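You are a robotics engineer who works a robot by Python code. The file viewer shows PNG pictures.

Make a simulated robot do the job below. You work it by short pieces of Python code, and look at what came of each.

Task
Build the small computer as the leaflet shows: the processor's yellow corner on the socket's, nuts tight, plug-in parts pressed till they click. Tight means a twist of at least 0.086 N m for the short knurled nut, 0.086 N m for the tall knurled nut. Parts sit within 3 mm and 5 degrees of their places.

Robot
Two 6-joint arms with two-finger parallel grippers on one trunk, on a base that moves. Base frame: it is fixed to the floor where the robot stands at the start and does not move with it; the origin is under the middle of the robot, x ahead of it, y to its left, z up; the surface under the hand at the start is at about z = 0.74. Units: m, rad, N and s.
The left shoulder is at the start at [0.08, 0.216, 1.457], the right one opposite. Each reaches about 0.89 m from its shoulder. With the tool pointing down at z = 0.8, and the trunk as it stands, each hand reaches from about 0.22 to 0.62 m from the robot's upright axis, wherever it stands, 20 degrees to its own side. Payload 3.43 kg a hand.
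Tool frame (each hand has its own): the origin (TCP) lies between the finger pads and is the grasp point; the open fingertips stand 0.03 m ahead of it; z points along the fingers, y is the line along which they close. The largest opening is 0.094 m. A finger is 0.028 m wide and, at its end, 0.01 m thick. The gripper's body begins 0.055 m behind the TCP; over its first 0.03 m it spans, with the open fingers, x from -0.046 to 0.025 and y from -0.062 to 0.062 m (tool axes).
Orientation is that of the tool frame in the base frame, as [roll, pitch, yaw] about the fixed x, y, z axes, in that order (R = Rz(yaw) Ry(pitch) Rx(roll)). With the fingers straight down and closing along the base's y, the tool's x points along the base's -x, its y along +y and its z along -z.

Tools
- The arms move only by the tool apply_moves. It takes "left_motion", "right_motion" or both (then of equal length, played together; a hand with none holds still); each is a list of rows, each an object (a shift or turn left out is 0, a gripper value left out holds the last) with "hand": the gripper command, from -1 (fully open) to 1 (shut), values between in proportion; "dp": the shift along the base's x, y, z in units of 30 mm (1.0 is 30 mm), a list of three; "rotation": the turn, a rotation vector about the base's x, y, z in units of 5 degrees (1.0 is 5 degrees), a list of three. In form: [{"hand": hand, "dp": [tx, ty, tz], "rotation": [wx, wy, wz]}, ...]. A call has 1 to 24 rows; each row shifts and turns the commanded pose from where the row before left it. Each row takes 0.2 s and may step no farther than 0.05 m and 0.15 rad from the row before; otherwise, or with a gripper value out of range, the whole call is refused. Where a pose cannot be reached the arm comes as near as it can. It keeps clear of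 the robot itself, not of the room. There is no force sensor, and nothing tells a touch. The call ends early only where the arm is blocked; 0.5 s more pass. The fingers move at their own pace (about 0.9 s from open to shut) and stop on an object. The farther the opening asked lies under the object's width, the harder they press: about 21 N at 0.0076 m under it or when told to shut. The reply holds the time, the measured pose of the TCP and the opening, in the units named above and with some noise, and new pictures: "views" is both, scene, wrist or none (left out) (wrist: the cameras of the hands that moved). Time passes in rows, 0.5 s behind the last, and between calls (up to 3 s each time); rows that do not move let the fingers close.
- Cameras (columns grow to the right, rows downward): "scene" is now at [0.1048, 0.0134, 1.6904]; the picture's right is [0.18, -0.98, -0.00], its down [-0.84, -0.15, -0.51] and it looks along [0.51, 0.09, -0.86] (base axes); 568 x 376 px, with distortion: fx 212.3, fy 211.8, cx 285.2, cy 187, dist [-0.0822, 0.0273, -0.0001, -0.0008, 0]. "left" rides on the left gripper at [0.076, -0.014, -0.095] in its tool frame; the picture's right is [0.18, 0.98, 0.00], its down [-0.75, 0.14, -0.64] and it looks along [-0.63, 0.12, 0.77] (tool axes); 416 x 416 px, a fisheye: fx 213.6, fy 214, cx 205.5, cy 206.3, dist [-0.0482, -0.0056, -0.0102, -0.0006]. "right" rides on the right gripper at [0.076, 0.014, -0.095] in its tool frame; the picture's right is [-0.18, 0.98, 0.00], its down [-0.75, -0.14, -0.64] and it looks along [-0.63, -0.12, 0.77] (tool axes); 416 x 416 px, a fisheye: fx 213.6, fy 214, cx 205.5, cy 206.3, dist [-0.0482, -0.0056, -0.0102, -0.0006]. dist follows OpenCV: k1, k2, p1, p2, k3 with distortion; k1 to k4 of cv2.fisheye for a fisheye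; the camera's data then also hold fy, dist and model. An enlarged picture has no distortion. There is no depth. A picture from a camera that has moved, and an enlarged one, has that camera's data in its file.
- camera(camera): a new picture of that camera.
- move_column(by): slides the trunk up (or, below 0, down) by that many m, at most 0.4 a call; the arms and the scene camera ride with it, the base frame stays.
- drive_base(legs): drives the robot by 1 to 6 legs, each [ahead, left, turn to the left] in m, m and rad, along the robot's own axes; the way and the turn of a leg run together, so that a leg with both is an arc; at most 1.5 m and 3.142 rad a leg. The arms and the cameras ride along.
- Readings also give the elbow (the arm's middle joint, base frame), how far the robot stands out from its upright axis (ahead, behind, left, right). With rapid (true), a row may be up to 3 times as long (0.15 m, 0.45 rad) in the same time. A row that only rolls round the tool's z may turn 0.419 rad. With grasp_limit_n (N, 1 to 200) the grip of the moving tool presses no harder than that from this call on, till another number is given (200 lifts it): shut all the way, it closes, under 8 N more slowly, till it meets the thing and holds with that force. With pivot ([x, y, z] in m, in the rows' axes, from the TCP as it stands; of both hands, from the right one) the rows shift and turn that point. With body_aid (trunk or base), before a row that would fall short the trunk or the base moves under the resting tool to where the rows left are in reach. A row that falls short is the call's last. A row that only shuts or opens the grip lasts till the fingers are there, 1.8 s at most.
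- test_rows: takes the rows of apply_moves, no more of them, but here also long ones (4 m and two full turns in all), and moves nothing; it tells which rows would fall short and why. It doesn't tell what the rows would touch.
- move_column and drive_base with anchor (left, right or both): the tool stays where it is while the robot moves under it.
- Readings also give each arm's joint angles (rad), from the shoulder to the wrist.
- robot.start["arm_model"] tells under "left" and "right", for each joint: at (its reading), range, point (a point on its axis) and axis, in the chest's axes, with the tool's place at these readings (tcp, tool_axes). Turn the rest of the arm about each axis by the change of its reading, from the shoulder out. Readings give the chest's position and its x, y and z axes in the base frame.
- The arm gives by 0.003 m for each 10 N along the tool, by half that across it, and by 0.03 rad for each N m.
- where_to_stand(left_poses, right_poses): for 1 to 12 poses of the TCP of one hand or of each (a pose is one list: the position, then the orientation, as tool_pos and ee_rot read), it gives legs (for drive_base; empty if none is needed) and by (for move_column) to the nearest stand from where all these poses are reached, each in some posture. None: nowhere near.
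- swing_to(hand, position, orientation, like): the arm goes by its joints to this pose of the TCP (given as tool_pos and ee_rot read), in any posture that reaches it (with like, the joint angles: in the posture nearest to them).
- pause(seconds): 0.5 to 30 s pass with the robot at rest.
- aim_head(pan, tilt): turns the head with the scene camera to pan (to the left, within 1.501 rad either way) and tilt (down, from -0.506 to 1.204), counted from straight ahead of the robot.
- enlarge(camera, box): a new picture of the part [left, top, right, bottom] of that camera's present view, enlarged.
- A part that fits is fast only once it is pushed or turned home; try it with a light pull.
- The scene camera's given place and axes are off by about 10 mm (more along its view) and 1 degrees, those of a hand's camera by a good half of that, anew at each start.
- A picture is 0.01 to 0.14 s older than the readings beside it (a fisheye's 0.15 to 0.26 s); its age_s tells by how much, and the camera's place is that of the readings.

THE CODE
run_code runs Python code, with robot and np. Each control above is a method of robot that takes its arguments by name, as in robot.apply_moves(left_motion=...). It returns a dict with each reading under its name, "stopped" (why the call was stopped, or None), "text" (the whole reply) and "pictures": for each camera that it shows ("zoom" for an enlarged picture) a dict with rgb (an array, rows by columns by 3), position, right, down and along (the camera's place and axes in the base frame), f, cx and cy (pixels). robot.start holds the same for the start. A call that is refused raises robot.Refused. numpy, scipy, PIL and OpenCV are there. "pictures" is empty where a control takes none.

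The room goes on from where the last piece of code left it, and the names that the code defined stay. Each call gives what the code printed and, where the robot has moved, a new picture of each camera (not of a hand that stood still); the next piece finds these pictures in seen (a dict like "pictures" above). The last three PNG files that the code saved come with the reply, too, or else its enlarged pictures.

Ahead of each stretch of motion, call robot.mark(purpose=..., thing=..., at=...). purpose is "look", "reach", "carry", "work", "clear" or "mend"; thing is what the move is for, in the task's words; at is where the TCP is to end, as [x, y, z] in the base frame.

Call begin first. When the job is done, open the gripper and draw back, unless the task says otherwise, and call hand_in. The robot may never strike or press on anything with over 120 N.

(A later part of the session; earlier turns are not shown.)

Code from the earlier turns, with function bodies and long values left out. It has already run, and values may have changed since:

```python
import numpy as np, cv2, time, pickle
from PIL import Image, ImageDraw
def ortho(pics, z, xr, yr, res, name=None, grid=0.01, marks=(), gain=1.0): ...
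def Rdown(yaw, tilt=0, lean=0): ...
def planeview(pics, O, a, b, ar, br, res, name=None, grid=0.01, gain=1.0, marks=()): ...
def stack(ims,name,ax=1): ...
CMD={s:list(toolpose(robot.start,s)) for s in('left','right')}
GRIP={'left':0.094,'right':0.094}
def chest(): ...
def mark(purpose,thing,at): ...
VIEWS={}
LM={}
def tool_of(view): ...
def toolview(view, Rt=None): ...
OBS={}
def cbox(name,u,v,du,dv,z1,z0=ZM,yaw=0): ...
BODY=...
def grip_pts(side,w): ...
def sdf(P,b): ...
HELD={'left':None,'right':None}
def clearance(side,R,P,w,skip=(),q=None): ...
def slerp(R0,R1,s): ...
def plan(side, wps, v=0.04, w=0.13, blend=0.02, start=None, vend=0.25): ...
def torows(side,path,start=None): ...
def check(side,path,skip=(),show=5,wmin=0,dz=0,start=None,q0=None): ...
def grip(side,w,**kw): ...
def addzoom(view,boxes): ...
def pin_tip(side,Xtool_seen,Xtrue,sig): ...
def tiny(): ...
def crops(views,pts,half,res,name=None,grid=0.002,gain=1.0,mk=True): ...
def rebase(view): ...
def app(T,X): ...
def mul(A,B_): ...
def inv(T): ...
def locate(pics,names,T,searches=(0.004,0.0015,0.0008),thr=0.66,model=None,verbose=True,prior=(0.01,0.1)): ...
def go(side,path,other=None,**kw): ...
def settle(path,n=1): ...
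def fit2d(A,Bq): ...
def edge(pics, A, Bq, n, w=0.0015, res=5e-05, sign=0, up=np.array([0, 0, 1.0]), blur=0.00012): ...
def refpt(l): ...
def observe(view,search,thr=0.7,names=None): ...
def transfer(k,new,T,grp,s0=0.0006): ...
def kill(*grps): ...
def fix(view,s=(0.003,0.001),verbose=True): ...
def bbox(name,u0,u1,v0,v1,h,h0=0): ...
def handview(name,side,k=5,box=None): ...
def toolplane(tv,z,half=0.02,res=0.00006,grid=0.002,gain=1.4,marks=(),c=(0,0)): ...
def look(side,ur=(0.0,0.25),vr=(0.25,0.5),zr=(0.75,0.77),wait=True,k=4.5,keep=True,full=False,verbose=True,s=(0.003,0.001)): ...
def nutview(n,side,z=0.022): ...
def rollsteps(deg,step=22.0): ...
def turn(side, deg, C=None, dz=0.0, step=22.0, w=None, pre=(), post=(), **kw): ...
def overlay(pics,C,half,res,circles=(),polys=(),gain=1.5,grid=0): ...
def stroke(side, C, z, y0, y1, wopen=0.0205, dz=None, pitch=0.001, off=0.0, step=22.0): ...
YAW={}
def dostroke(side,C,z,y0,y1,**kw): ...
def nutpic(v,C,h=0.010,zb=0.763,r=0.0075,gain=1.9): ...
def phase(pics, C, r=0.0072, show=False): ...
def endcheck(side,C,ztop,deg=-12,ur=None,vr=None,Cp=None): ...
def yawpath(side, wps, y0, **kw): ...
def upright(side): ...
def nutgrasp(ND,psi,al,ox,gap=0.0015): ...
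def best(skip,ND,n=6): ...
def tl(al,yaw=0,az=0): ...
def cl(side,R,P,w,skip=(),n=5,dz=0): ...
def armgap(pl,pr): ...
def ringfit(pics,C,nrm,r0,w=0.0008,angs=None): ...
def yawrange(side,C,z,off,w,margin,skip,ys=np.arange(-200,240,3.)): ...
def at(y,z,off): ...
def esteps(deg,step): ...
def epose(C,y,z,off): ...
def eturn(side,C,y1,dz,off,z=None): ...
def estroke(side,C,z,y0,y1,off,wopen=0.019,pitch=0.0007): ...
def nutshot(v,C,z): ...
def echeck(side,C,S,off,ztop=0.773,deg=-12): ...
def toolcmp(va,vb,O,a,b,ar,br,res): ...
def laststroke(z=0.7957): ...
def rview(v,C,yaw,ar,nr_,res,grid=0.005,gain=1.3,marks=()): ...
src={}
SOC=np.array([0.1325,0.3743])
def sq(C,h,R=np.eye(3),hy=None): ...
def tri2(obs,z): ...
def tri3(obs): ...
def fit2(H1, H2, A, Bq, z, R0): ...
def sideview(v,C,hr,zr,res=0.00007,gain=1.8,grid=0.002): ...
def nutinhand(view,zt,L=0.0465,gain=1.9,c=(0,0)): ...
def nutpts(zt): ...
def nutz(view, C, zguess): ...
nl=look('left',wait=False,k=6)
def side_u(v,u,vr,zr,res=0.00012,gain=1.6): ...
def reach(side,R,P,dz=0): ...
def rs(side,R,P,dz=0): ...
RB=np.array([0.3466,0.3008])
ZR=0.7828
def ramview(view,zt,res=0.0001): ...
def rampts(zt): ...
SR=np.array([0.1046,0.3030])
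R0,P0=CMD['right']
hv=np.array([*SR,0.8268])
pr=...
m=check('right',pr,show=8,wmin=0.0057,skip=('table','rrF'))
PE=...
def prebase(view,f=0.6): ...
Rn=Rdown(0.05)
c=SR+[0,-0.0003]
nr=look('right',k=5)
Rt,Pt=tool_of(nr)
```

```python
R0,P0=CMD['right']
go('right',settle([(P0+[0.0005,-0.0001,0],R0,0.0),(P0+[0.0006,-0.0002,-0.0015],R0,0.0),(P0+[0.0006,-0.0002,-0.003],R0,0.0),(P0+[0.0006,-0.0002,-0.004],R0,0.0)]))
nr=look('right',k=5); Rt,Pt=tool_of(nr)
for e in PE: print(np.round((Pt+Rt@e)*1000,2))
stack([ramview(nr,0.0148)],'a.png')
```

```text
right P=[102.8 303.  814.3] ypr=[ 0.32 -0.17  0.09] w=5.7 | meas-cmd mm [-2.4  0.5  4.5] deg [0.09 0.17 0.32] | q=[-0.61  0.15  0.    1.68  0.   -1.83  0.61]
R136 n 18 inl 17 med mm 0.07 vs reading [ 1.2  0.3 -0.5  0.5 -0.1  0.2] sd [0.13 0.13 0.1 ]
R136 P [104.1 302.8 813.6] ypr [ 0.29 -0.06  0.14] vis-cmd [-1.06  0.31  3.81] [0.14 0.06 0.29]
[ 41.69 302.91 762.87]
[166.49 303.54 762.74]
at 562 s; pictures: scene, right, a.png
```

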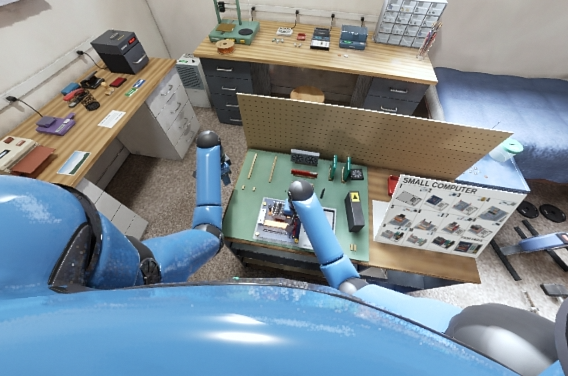

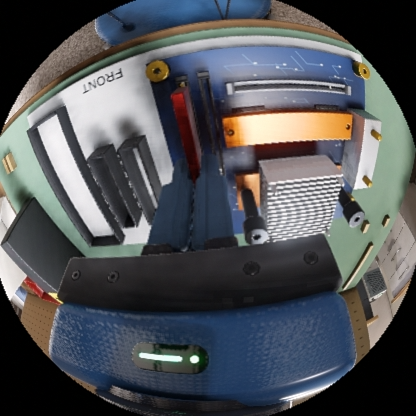

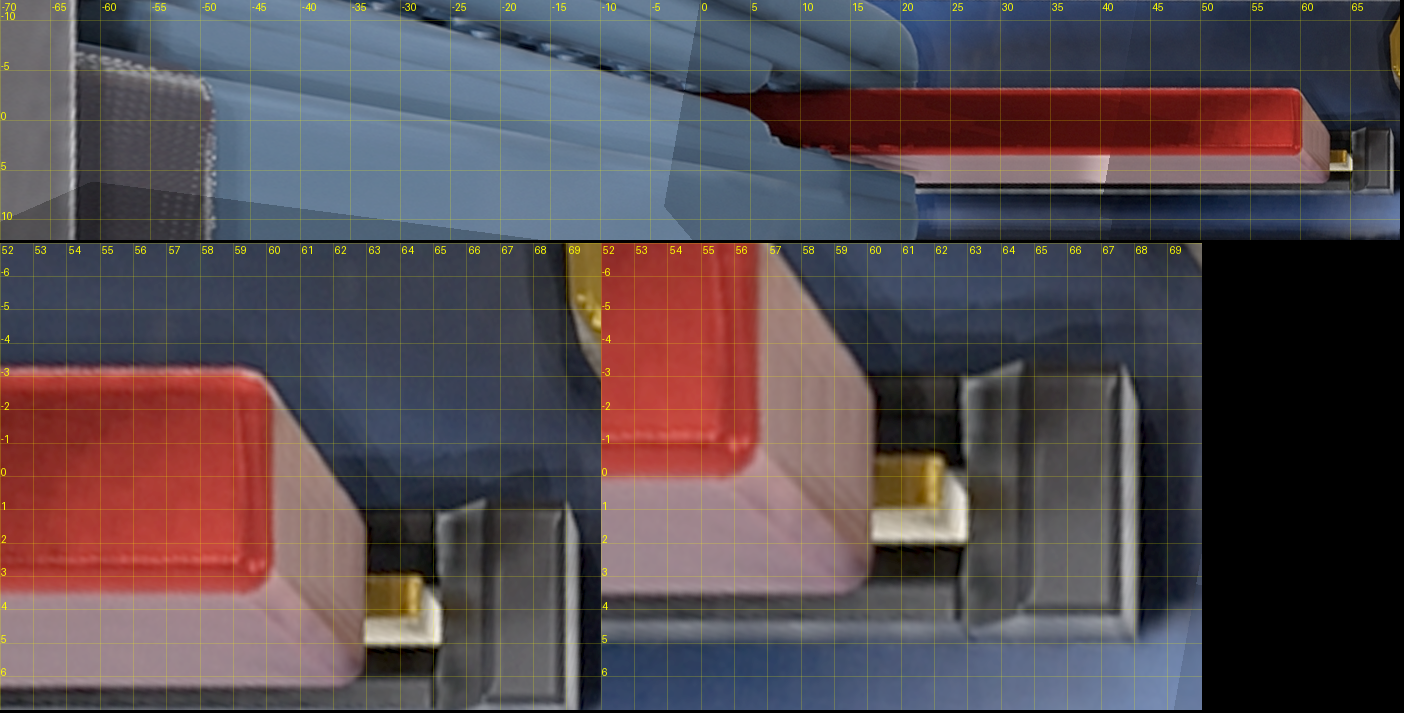

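```python
R0,P0=CMD['right']
Pp=np.array([Pt[0]+0.0002,Pt[1]-0.0001,Pt[2]+0.0028])
go('right',settle([((P0+Pp)/2,R0,0.0),(Pp,R0,0.0)]))
nr=look('right',k=5); Rt,Pt=tool_of(nr)
for e in PE: print(np.round((Pt+Rt@e)*1000,2))
stack([ramview(nr,0.0148)],'a.png')
```

```text
right P=[102.8 303.  814.3] ypr=[ 0.32 -0.17  0.09] w=5.7 | meas-cmd mm [-1.5  0.3 -2.1] deg [0.09 0.17 0.32] | q=[-0.61  0.14  0.    1.69  0.   -1.83  0.61]
R137 n 18 inl 17 med mm 0.07 vs reading [ 1.2  0.3 -0.5  0.8 -0.2  0.2] sd [0.13 0.13 0.1 ]
R137 P [104.1 302.7 813.6] ypr [ 0.29 -0.05  0.19] vis-cmd [-0.21  0.04 -2.78] [0.19 0.05 0.29]
[ 41.69 302.9  762.89]
[166.49 303.53 762.78]
at 564 s; pictures: scene, a.png
```

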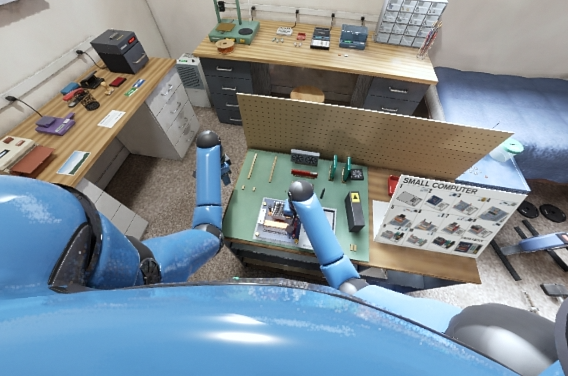

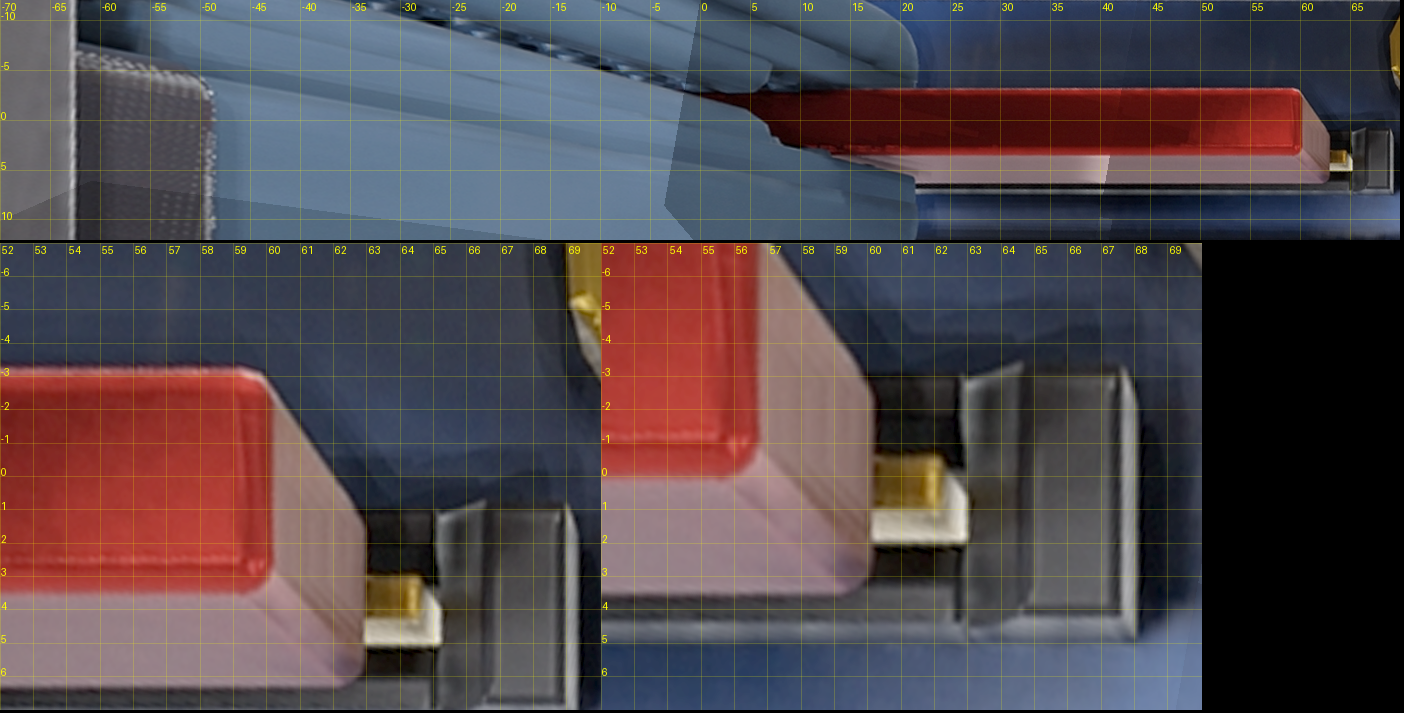

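```python
R0,P0=CMD['right']
go('right',settle([(P0+[0,0,0.0027],R0,0.0)]))
nr=look('right',k=5); Rt,Pt=tool_of(nr)
for e in PE: print(np.round((Pt+Rt@e)*1000,2))
stack([ramview(nr,0.0148)],'a.png')
```

```text
right P=[102.9 302.8 814.3] ypr=[ 0.32 -0.17  0.21] w=5.7 | meas-cmd mm [-1.5  0.1 -4.8] deg [0.21 0.17 0.32] | q=[-0.61  0.14  0.    1.69  0.   -1.83  0.61]
R138 n 18 inl 17 med mm 0.06 vs reading [ 1.2  0.4 -0.6  0.4 -0.2  0.3] sd [0.13 0.13 0.1 ]
R138 P [104.1 302.6 813.6] ypr [ 0.3  -0.06  0.24] vis-cmd [-0.21 -0.07 -5.51] [0.24 0.06 0.3 ]
[ 41.68 302.82 762.87]
[166.47 303.47 762.74]
at 565 s; pictures: scene, a.png
```

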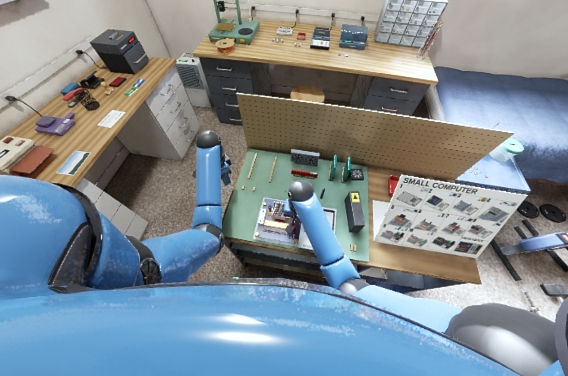

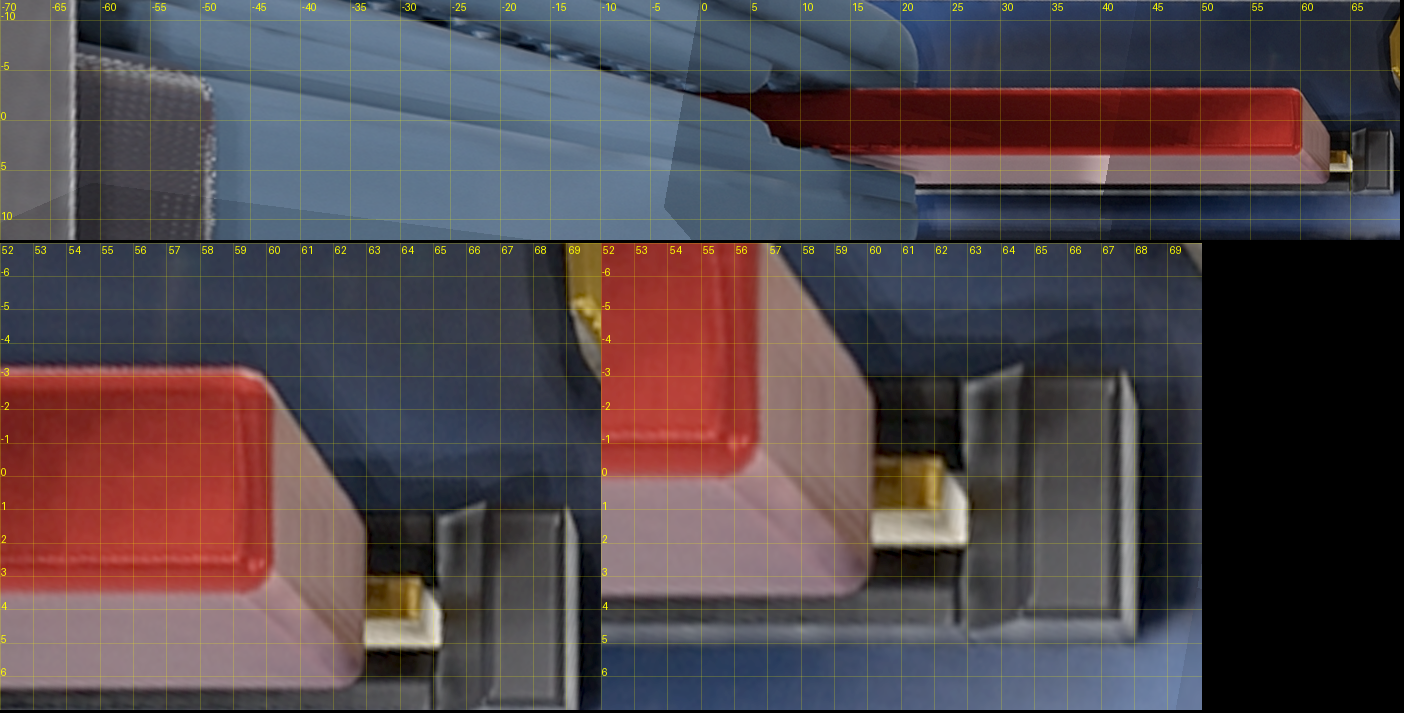

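```python
ims=[]
for v in (nr,'R131'):
    tv=toolview(v); ims.append(planeview(tv,[0.012,0,0],[0,0,1],[0,1,0],(0.0,0.04),(0.026,-0.026),0.00006,grid=0.002,gain=1.6))
stack(ims,'a.png')
ims=[planeview(VIEWS['L96'],[0,0.3715+0.012,0],[0,0,1],[1,0,0],(0.81,0.772),(0.05,0.11),0.00007,grid=0.002,gain=1.3)]
ims.append(planeview(toolview('R106'),[0,-0.017,0],[0,0,1],[1,0,0],(-0.01,0.04),(0.02,-0.02),0.00007,grid=0.002,gain=1.3))
stack(ims,'b.png')
stack([np.array(Image.open('a.png').convert('RGB')),np.array(Image.open('b.png').convert('RGB'))],'c.png',0)
```

```text
at 565 s; pictures: a.png, b.png, c.png
```

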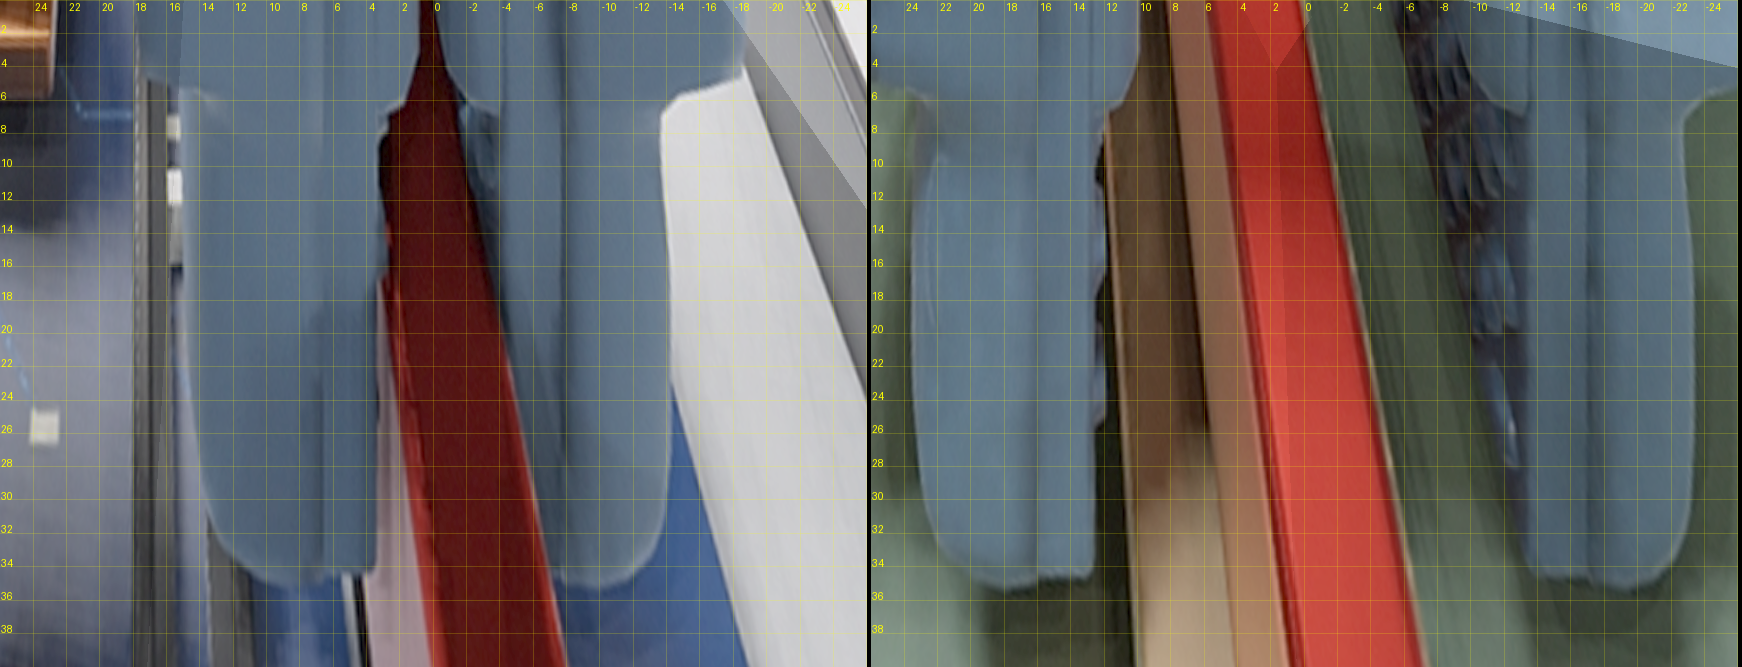

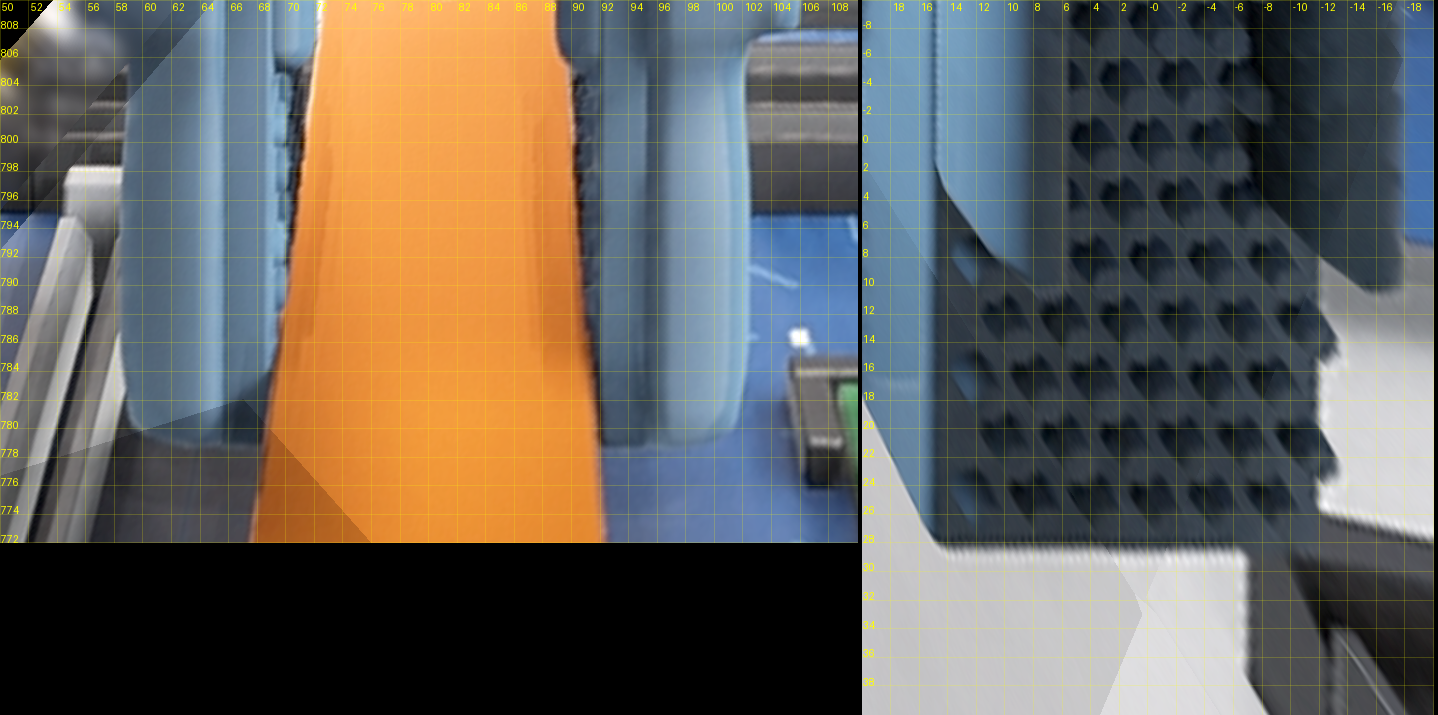

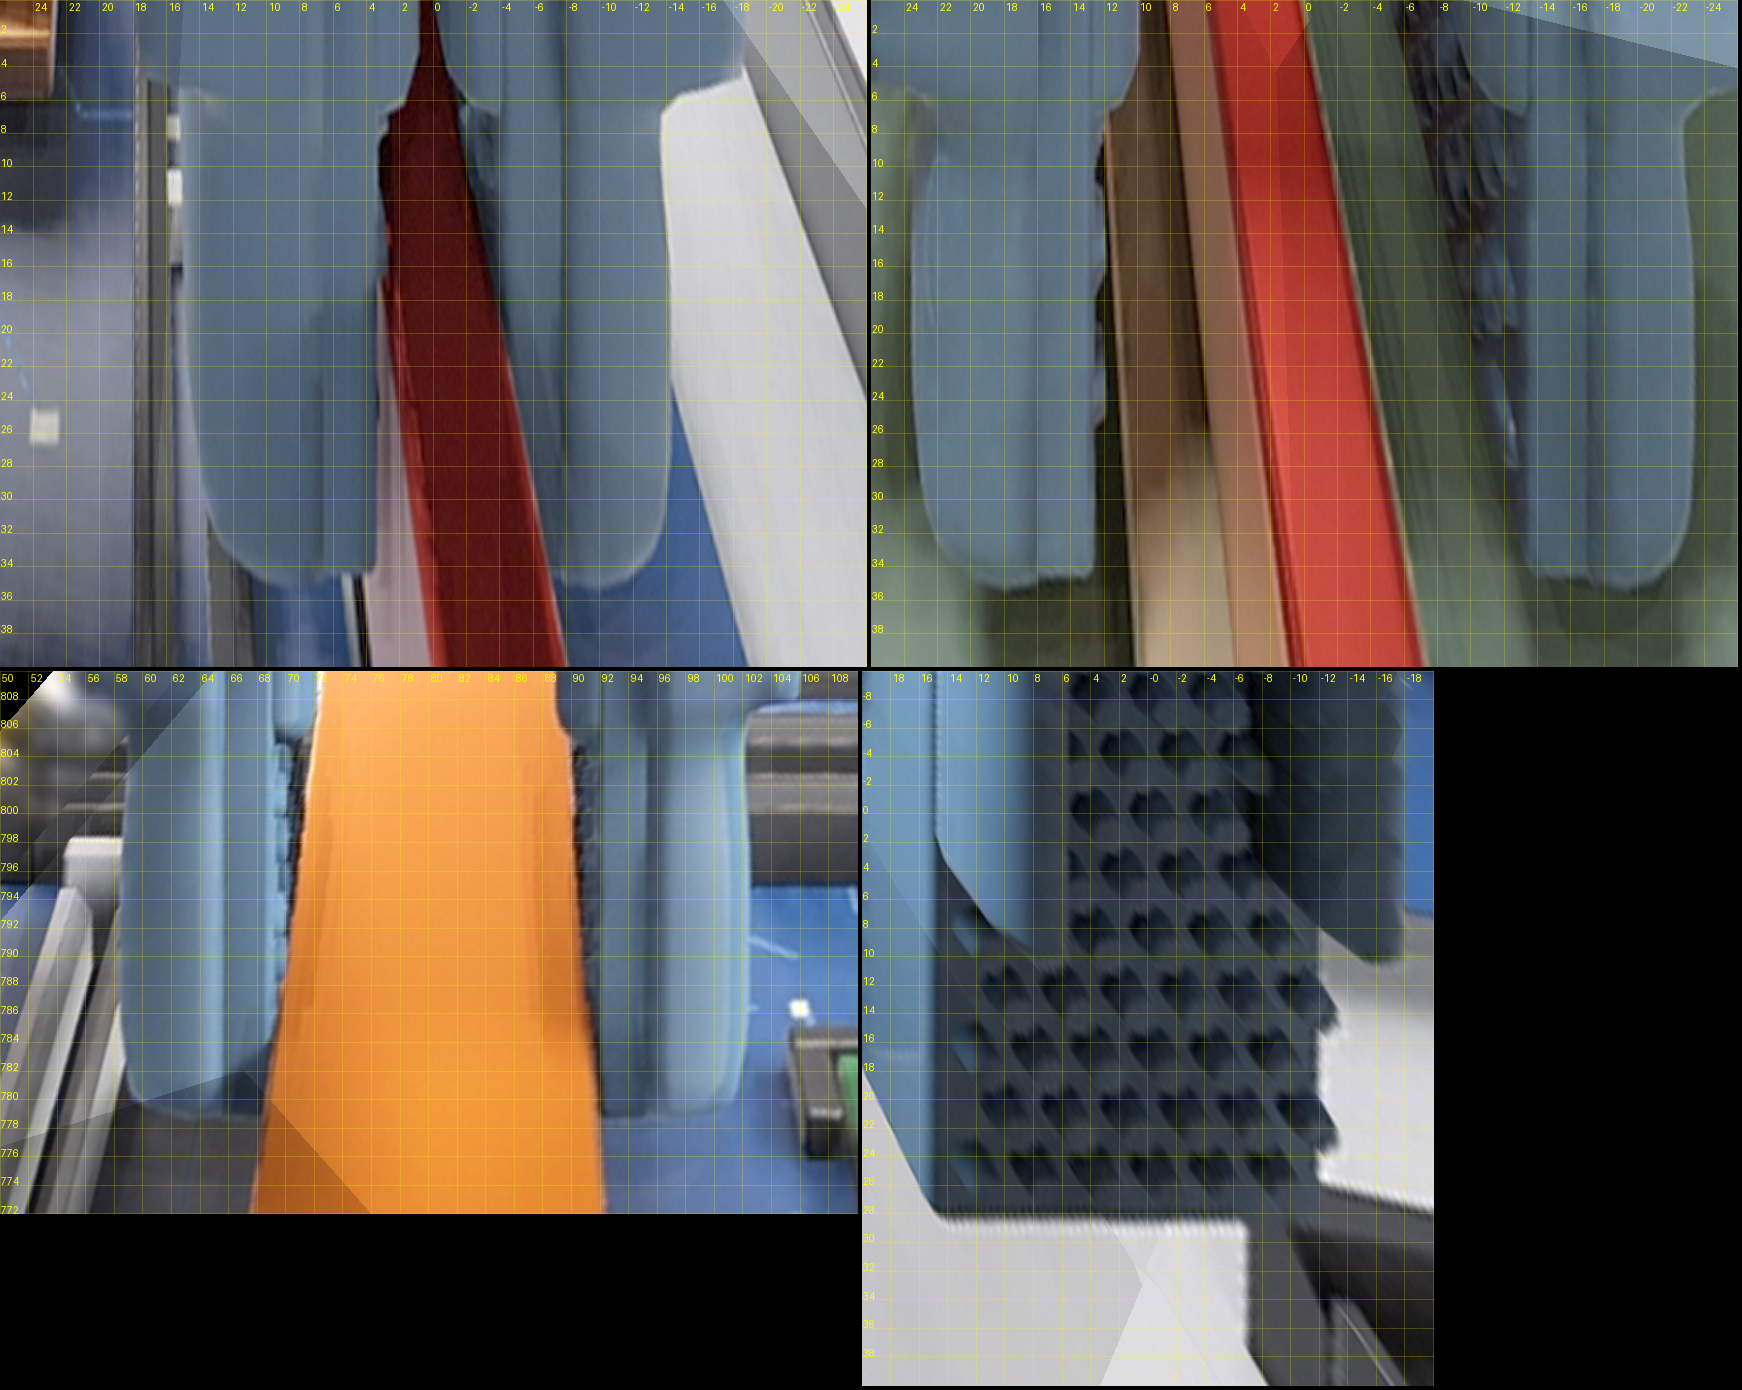

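```python
print({k:(np.round(v.min(0)*1000),np.round(v.max(0)*1000)) for k,v in BODY.items()})
for k in ('fan','drvR','restR','peg','gpu','drvL','restL','psu','leaf1'): print(k,np.round(OBS[k][0]*1000,1),np.round(OBS[k][1]*2000,1))
ims=[rview(v,[0.3985,0.0556,0.761],10.5,(0.04,-0.04),(0.04,-0.04),0.00013,gain=1.8) for v in ('R2','R82','R84','R44','R45','L41')]
stack([np.concatenate(ims[:3],1),np.concatenate(ims[3:],1)],'a.png',0)
```

```text
{'rail': (array([-25., -49., -75.]), array([ 25.,  49., -55.])), 'body': (array([ -46.,  -49., -104.]), array([ 25.,  49., -60.])), 'neck': (array([ -42.,  -42., -170.]), array([  42.,   42., -100.])), 'ball': (array([ -56.,  -56., -257.]), array([  56.,   56., -153.]))}
fan [397.   57.  753.5] [56. 56. 15.]
drvR [382.5 115.5 795.5] [ 70.   9. 101.]
restR [383.2 115.5 753.5] [82.5 20.  17. ]
peg [636.1  80.  878.5] [ 327.8 1060.   357. ]
gpu [416.5 310.  789. ] [ 21. 128.  86.]
drvL [382.5 175.7 795.5] [ 70.   9. 101.]
restL [383.2 175.7 753.5] [82.5 20.  17. ]
psu [181.5  78.  786.5] [153.  42.  83.]
leaf1 [ 180.  -236.   787.5] [200. 428.  85.]
at 565 s; pictures: a.png
```

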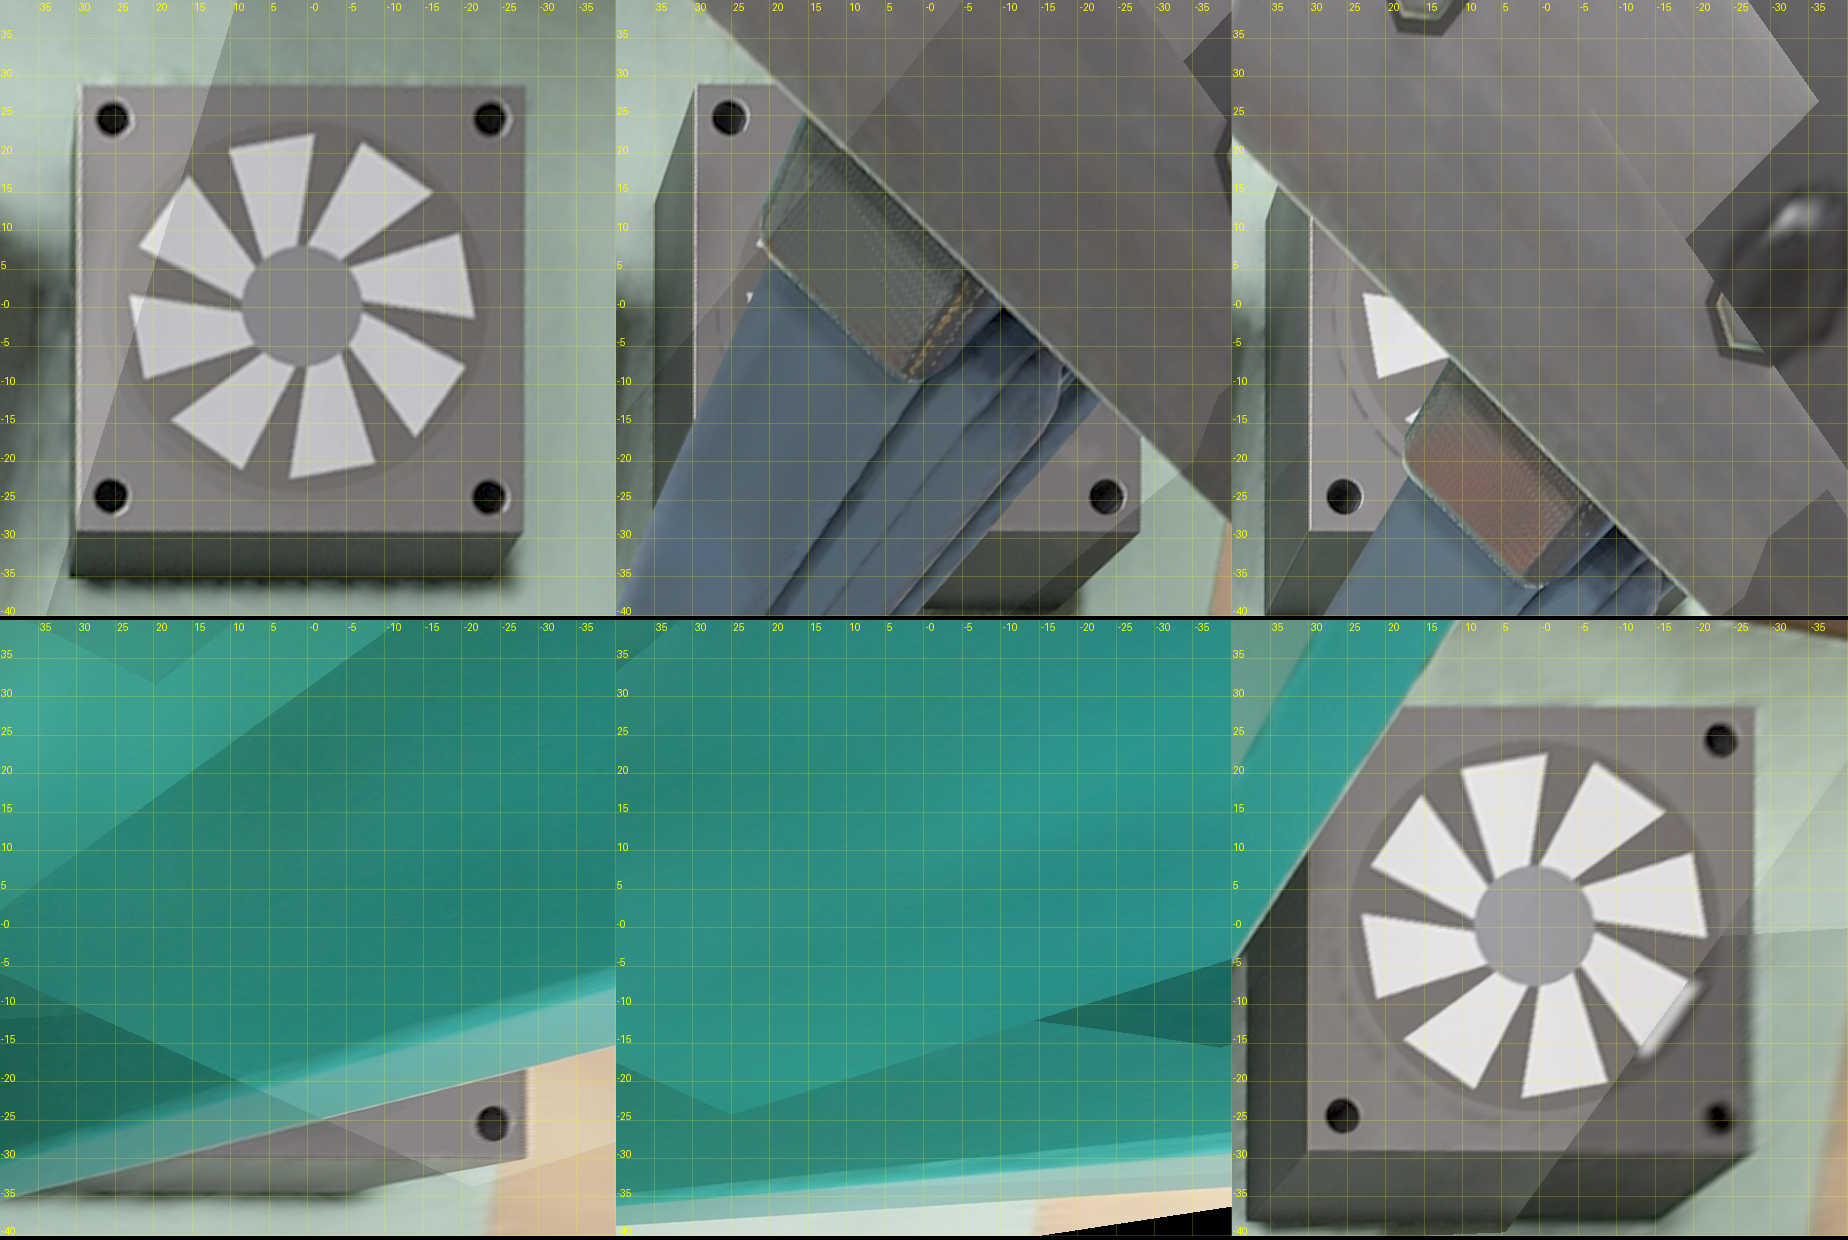

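```python
FAN=np.array([0.39834,0.0565]); FY=10.3
cbox('fan',*FAN,0.058,0.058,0.761,yaw=FY); cbox('ram1',*SR,0.125,0.0064,0.799)
HELD['right']=None
def tryp(side,R,P,w,dz,skip=()):
    e,q=reach(side,R,P,dz); c,h=chest()
    cl_=clearance(side,R,np.asarray(P,float),w,skip,None)
    return ('ok(%.2f,%.2f)'%(q[3],q[5]) if e<3e-4 else 'X%.0f'%(e*1000)),['%s/%s %.1f'%(k[0],k[1],d*1000) for k,d in sorted(cl_.items(),key=lambda x:x[1])[:3]]
for yaw,t in ((FY,0),(FY,20),(FY,30),(FY,40),(FY-90,0),(FY+90,0)):
    R=Rdown(yaw,t); tip=np.r_[FAN,0.7500+0.014*np.sin(np.radians(t))]; P=tip-R@[0,0,0.0315]
    print(yaw,t,np.round(P*1000),[rs('right',R,P,dz) for dz in (0,-0.04,-0.06,-0.08,-0.10)],tryp('right',R,P,0.070,0,('fan','table'))[1])
print('ramB',[rs('left',Rdown(-90),[*RB,0.8103],dz) for dz in (0,-0.02,-0.04,-0.06,-0.08,-0.10)])
for yaw,t in ((90,0),(-90,0),(90,20),(90,30)):
    R=Rdown(yaw,t); tip=np.r_[SOC,0.8076+0.014*np.sin(np.radians(t))]; P=tip-R@[0,0,0.0315]
    print('place',yaw,t,np.round(P*1000),[rs('right',R,P+[0,0,0.025],dz) for dz in (-0.02,0,0.02)],tryp('right',R,P,0.066,0,('hs','hp0','hp1','hp2','hp3'))[1])
print('gpu L',[(dz,rs('left',Rdown(-90),[0.4165,0.31,0.84],dz),rs('left',Rdown(-90,20),[0.4165,0.31,0.84],dz)) for dz in (-0.08,-0.12,-0.16,-0.20,-0.24)])
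tiny()
```

```text
10.3 0 [398.  56. 782.] ['X21', 'X7', 'X1', 'ok(0.49,-1.44)', 'ok(0.62,-1.54)'] ['f+/drvR 1.1', 'body/drvR 1.5', 'rail/drvR 1.8']
10.3 20 [388.  55. 784.] ['ok(0.86,-1.12)', 'ok(1.03,-1.27)', 'ok(1.10,-1.33)', 'ok(1.16,-1.39)', 'ok(1.22,-1.45)'] ['cam/psu 1.6', 'f+/restR 2.5', 'f+/drvR 4.5']
10.3 30 [383.  54. 784.] ['ok(1.04,-1.00)', 'ok(1.19,-1.13)', 'ok(1.26,-1.20)', 'ok(1.31,-1.26)', 'ok(1.37,-1.32)'] ['cam/psu 1.6', 'f+/restR 3.5', 'f+/drvR 5.4']
10.3 40 [378.  53. 783.] ['ok(1.13,-0.83)', 'ok(1.28,-0.96)', 'ok(1.35,-1.02)', 'ok(1.41,-1.08)', 'ok(1.46,-1.14)'] ['ball/leaf3 -2.5', 'cam/psu 1.6', 'ball/leaf2 2.2']
-79.7 0 [398.  56. 782.] ['X21', 'X7', 'X1', 'ok(0.49,-1.44)', 'ok(0.62,-1.54)'] ['body/peg 17.4', 'cam/drvR 17.5', 'cam/drvL 17.5']
100.3 0 [398.  56. 782.] ['X21', 'X7', 'X1', 'ok(0.49,-1.44)', 'ok(0.62,-1.54)'] ['body/drvR 4.3', 'ball/peg 18.0', 'f-/peg 20.5']
ramB ['ok(0.32,-1.27)', 'ok(0.56,-1.42)', 'ok(0.68,-1.51)', 'ok(0.77,-1.59)', 'ok(0.85,-1.66)', 'ok(0.91,-1.72)']
place 90 0 [132. 374. 839.] ['ok(1.60,-1.96)', 'ok(1.55,-1.91)', 'ok(1.51,-1.85)'] ['f+/tnL 30.1', 'f-/tnR 30.3', 'f+/tnR 30.4']
place -90 0 [132. 374. 839.] ['ok(1.60,-1.96)', 'ok(1.56,-1.91)', 'ok(1.51,-1.85)'] ['f-/tnL 30.1', 'f+/tnR 30.3', 'f-/tnR 30.4']
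place 90 20 [132. 364. 842.] ['ok(1.76,-1.80)', 'ok(1.72,-1.74)', 'ok(1.67,-1.68)'] ['f-/tnR 27.8', 'f+/tnR 27.9', 'f+/tnL 30.9']
place 90 30 [132. 359. 842.] ['ok(1.80,-1.69)', 'ok(1.75,-1.64)', 'ok(1.70,-1.58)'] ['f-/tnR 26.7', 'f+/tnR 26.8', 'f+/tnL 31.7']
gpu L [(-0.08, 'X12', 'X4'), (-0.12, 'X5', 'ok(0.48,-1.51)'), (-0.16, 'ok(0.34,-1.57)', 'ok(0.64,-1.64)'), (-0.2, 'ok(0.51,-1.72)', 'ok(0.73,-1.74)'), (-0.24, 'ok(0.58,-1.82)', 'ok(0.78,-1.82)')]
at 565 s; pictures: t.png
```

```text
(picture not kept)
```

```python
R0,P0=CMD['right']; Rt,Pt=tool_of(nr)
Pn=np.array([P0[0],P0[1],Pt[2]+0.0018]); SQ=0.088
fg=np.array([*FAN,0.7820]); rbg=np.array([*RB,ZR+0.0275+0.001])+[0.0004,0,0]
sv=(CMD['right'],GRIP['right']); CMD['right']=[R0,Pn-[0,0,0.0018]]; GRIP['right']=0.016
pr=settle(yawpath('right',[dict(P=Pt+[0,0,0.030],y=0,v=0.02,b=0.012),dict(P=[0.215,0.20,0.874],y=-35,w=0.04,b=0.03),dict(P=[0.32,0.070,0.884],y=-72,w=0.072,b=0.03),dict(P=fg+[0,0,SQ],y=FY-90)],0,w=0.14))
check('right',pr,show=6,skip=('ram1',))
CMD['right'],GRIP['right']=sv
rebase(nl)
pl=settle(yawpath('left',[dict(P=[0.31,0.42,0.895],y=-75,b=0.04),dict(P=rbg+[0,0,SQ],y=-90,w=0.022)],-40,w=0.14))
check('left',pl,show=6)
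pl2=[(CMD['left'][1],CMD['left'][0],GRIP['left'])]*(len(pr)-len(pl))+pl
armgap(pl2,pr); print(len(pl),len(pr))
for dz in (-0.03,-0.06,-SQ):
    print(tryp('right',Rdown(FY-90),fg+[0,0,SQ+dz],0.072,dz),tryp('left',Rdown(-90),rbg+[0,0,SQ+dz],0.022,dz))
tiny()
```

```text
rows 16 unreached [] q end [ 0.02  0.93  0.    0.56 -0.   -1.48  1.37] min q4 0.56 min q6 -1.95
 clear: ['f+/drvR 5.9@11', 'f+/tnR 6.4@0', 'f+/cover 13.7@0', 'f+/hstab 14.8@0', 'f+/slotL 16.0@0', 'f+/slotR 16.4@0']
rebase left P [214.7 623.9 849.5] ypr [-39.86   0.41  -0.39] shift mm [-0.3 -1.1 -0.5] deg [-0.57 -0.06  0.14]
rows 12 unreached [] q end [-0.34  0.81  0.    0.87  0.   -1.69 -1.24] min q4 0.87 min q6 -1.90
 clear: ['f+/gpu 54.1@10']
arm gap 86 mm at row 14
12 16
('ok(0.56,-1.48)', ['body/peg 17.4', 'ball/peg 18.0', 'f+/peg 19.5']) ('ok(0.87,-1.69)', ['f+/gpu 38.7'])
('ok(0.56,-1.48)', ['body/peg 17.4', 'ball/peg 18.0', 'f+/peg 19.5']) ('ok(0.87,-1.69)', ['f-/ramB 27.5', 'f+/ramB 27.8', 'f+/gpu 33.0'])
('ok(0.56,-1.48)', ['f+/table 5.0', 'f-/table 5.0', 'f+/fan 7.0']) ('ok(0.87,-1.69)', ['f-/ramB 7.5', 'f+/ramB 8.3', 'f-/rrB 26.5'])
at 565 s; pictures: t.png
```

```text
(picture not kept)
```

```python
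sv=(CMD['right'],GRIP['right']); CMD['right']=[R0,Pn-[0,0,0.0018]]; GRIP['right']=0.016
pr=settle(yawpath('right',[dict(P=Pt+[0,0,0.030],y=0,v=0.02,b=0.012),dict(P=[0.21,0.195,0.874],y=-36,w=0.04,b=0.03),dict(P=[0.315,0.058,0.890],y=-76,w=0.072,b=0.03),dict(P=fg+[0,0,SQ],y=FY-90)],0,w=0.14))
m=check('right',pr,show=6,skip=('ram1',))
CMD['right'],GRIP['right']=sv
pl2=[(CMD['left'][1],CMD['left'][0],GRIP['left'])]*(len(pr)-len(pl))+pl
if m>0.006:
    mark('clear','memory stick',Pt+[0,0,0.03])
    go('right',[(Pn,R0,0.0),(Pn,R0,0.016)])
    CMD['right']=[R0,Pn-[0,0,0.0018]]
    mark('reach','fan and second memory stick',fg+[0,0,SQ])
    go('right',pr,other=pl2); YAW['right']=FY-90; YAW['left']=-90
    nr=look('right',ur=(0.22,0.46),vr=(-0.02,0.2),zr=(0.745,0.80),k=5.5)
    nl=look('left',ur=(0.05,0.46),vr=(0.2,0.46),zr=(0.745,0.80),k=5,wait=False)
    a=rview(nr,[*FAN,0.761],FY,(0.04,-0.04),(0.04,-0.04),0.00013,gain=1.8)
    b=ortho(VIEWS[nl],ZR,(0.32,0.37),(0.23,0.37),0.00013,gain=1.3,grid=0.005)
    stack([a,b],'a.png')
```

```text
rows 16 unreached [] q end [ 0.02  0.93  0.    0.56 -0.   -1.48  1.37] min q4 0.56 min q6 -1.96
 clear: ['f+/tnR 6.2@1', 'f+/cover 13.9@0', 'f+/drvR 14.8@11', 'f+/hstab 14.9@0', 'f+/slotL 16.2@0', 'f+/slotR 16.5@0']
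right P=[104.1 300.9 813.8] ypr=[ 0.32 -0.   -0.15] w=15.7 | meas-cmd mm [-0.2 -1.8 -1.6] deg [-0.15 -0.    0.32] | q=[-0.61  0.15  0.    1.68 -0.   -1.83  0.61]
right P=[395.3  54.2 869.8] ypr=[-79.32  -0.06   0.03] w=71.4 | meas-cmd mm [-3.  -2.3 -0.2] deg [ 0.06 -0.02  0.38] | q=[ 0.02  0.92  0.    0.57 -0.   -1.49  1.36]
left P=[346.5 300.9 901.6] ypr=[-89.92  -0.06   0.09] w=22.1 | meas-cmd mm [-0.5  0.1  2.3] deg [ 0.06 -0.09  0.08] | q=[-0.34  0.81  0.    0.88 -0.   -1.69 -1.24]
R139 n 8 inl 8 med mm 0.15 vs reading [1.1 0.  0.5 0.6 0.  1.9] sd [0.21 0.19 0.16]
R139 P [397.4  55.6 870.2] ypr [-79.26  -0.     0.02] vis-cmd [-0.9  -0.92  0.19] [ 0.01 -0.02  0.44]
L140 n 0 inl 0 med mm 0.00 vs reading [ 0.  0.  0. -0. -0. -0.] sd [0.6 0.6 0.6]
L140 P [345.5 301.4 901.3] ypr [-89.85  -0.06   0.04] vis-cmd [-1.55  0.64  2.01] [ 0.06 -0.04  0.15]
at 571 s; pictures: scene, right, left, a.png
```

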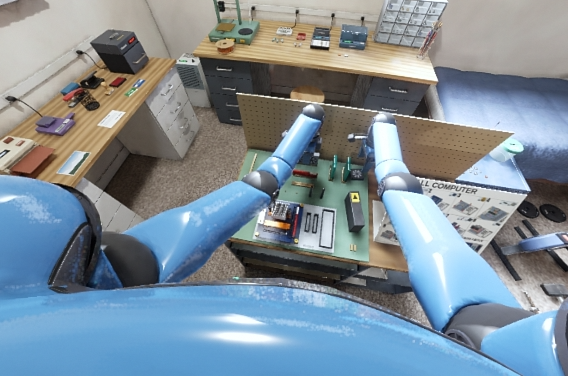

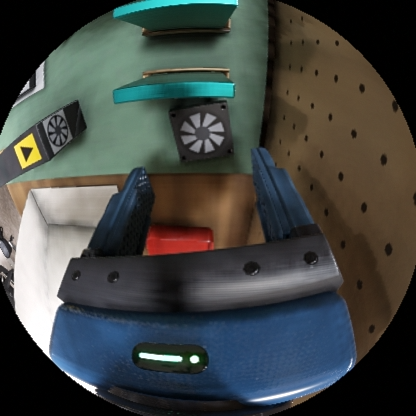

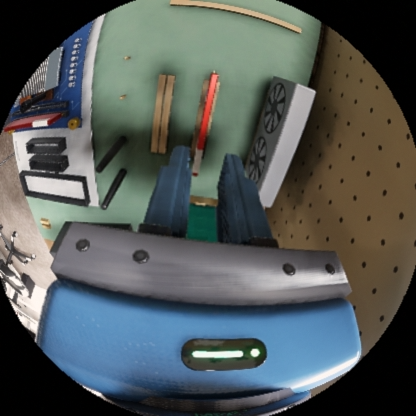

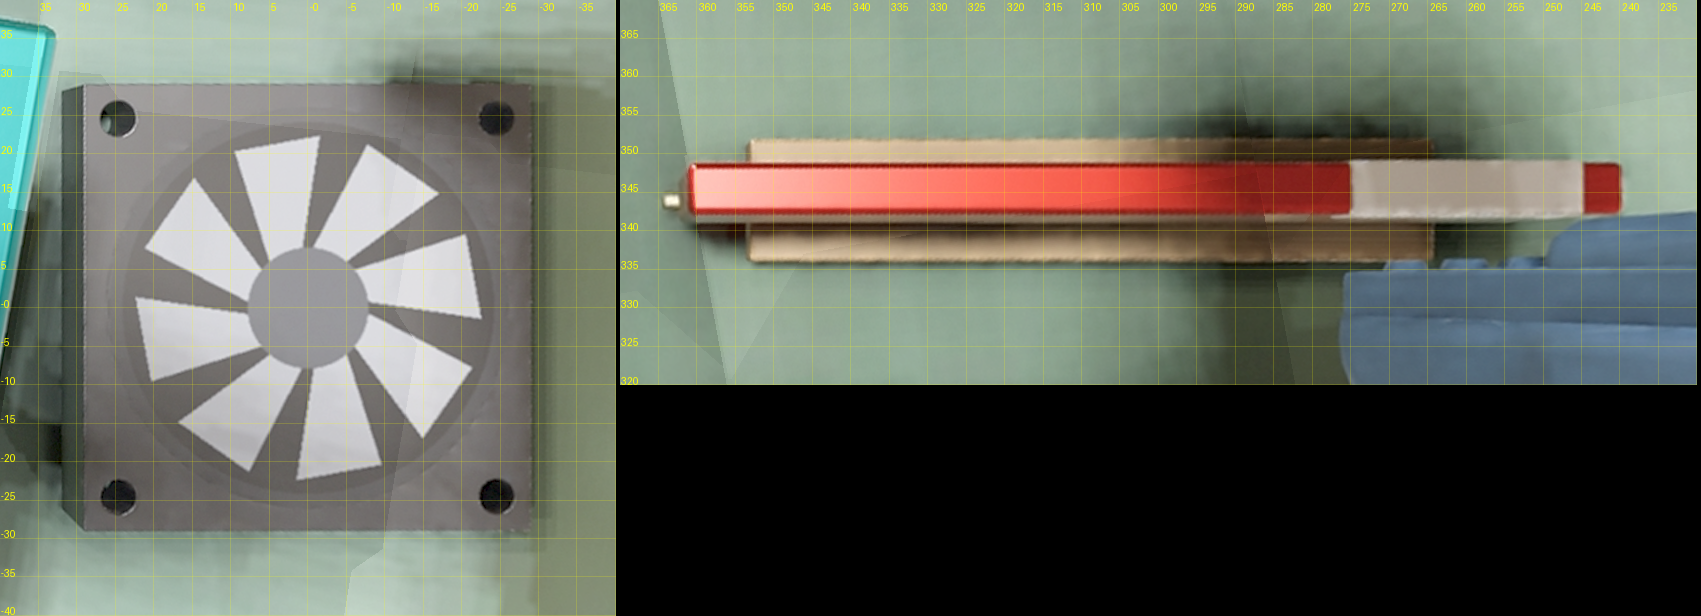

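```python
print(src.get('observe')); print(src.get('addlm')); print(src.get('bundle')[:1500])
print({k:np.round(l['X']*1000).astype(int).tolist() for k,l in LM.items() if l['alive']})
tiny()
```

```text
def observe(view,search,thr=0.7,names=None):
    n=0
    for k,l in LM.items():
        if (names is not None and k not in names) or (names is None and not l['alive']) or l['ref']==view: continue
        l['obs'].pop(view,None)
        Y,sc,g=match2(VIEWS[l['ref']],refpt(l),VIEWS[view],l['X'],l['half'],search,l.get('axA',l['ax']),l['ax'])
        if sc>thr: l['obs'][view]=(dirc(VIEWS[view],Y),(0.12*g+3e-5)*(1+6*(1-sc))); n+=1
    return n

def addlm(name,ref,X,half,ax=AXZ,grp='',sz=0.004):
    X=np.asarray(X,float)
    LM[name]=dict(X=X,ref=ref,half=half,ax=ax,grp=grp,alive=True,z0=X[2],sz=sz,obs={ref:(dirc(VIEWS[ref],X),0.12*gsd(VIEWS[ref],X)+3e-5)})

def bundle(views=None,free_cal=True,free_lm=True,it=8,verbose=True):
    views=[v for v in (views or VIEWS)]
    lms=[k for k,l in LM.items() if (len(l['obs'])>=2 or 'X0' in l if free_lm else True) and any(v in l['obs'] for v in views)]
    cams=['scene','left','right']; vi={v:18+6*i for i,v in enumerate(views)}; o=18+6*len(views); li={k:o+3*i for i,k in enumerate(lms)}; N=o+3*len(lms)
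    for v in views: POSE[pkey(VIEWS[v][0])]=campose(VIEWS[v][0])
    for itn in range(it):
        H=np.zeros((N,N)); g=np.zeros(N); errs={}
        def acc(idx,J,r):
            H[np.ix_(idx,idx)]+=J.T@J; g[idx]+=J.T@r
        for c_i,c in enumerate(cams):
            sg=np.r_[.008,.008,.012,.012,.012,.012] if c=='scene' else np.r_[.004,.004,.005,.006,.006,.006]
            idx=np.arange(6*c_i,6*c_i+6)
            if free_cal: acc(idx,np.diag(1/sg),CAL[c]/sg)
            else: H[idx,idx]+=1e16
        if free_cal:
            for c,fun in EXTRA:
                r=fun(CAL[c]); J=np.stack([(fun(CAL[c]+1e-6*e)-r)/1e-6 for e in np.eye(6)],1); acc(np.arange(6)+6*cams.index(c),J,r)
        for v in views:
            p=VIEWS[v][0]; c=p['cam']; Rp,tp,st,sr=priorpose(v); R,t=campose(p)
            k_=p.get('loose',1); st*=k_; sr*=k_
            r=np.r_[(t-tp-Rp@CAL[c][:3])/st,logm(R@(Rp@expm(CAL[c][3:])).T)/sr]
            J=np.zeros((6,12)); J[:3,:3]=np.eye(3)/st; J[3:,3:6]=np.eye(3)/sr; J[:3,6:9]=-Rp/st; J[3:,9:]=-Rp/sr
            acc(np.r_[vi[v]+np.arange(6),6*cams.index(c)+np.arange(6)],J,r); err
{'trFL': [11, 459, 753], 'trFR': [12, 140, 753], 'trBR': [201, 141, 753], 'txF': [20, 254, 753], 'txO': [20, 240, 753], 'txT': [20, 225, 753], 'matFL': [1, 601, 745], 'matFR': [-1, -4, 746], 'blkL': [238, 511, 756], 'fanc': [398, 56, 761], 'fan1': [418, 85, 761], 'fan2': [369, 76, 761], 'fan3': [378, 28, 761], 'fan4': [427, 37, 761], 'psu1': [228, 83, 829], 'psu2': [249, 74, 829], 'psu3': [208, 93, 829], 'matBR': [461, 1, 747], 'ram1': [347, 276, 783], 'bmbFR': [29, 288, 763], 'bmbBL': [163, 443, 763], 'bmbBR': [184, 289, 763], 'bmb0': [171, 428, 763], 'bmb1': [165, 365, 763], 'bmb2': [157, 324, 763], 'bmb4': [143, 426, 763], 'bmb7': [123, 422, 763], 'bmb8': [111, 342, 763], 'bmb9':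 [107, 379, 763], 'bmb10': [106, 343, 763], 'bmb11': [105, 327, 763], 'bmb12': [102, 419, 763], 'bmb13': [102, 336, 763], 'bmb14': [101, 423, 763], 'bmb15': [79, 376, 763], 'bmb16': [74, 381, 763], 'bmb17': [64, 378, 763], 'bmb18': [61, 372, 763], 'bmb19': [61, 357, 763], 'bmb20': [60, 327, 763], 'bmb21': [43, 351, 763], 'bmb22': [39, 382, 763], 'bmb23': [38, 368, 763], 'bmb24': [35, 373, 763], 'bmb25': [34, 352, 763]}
at 571 s; pictures: t.png
```

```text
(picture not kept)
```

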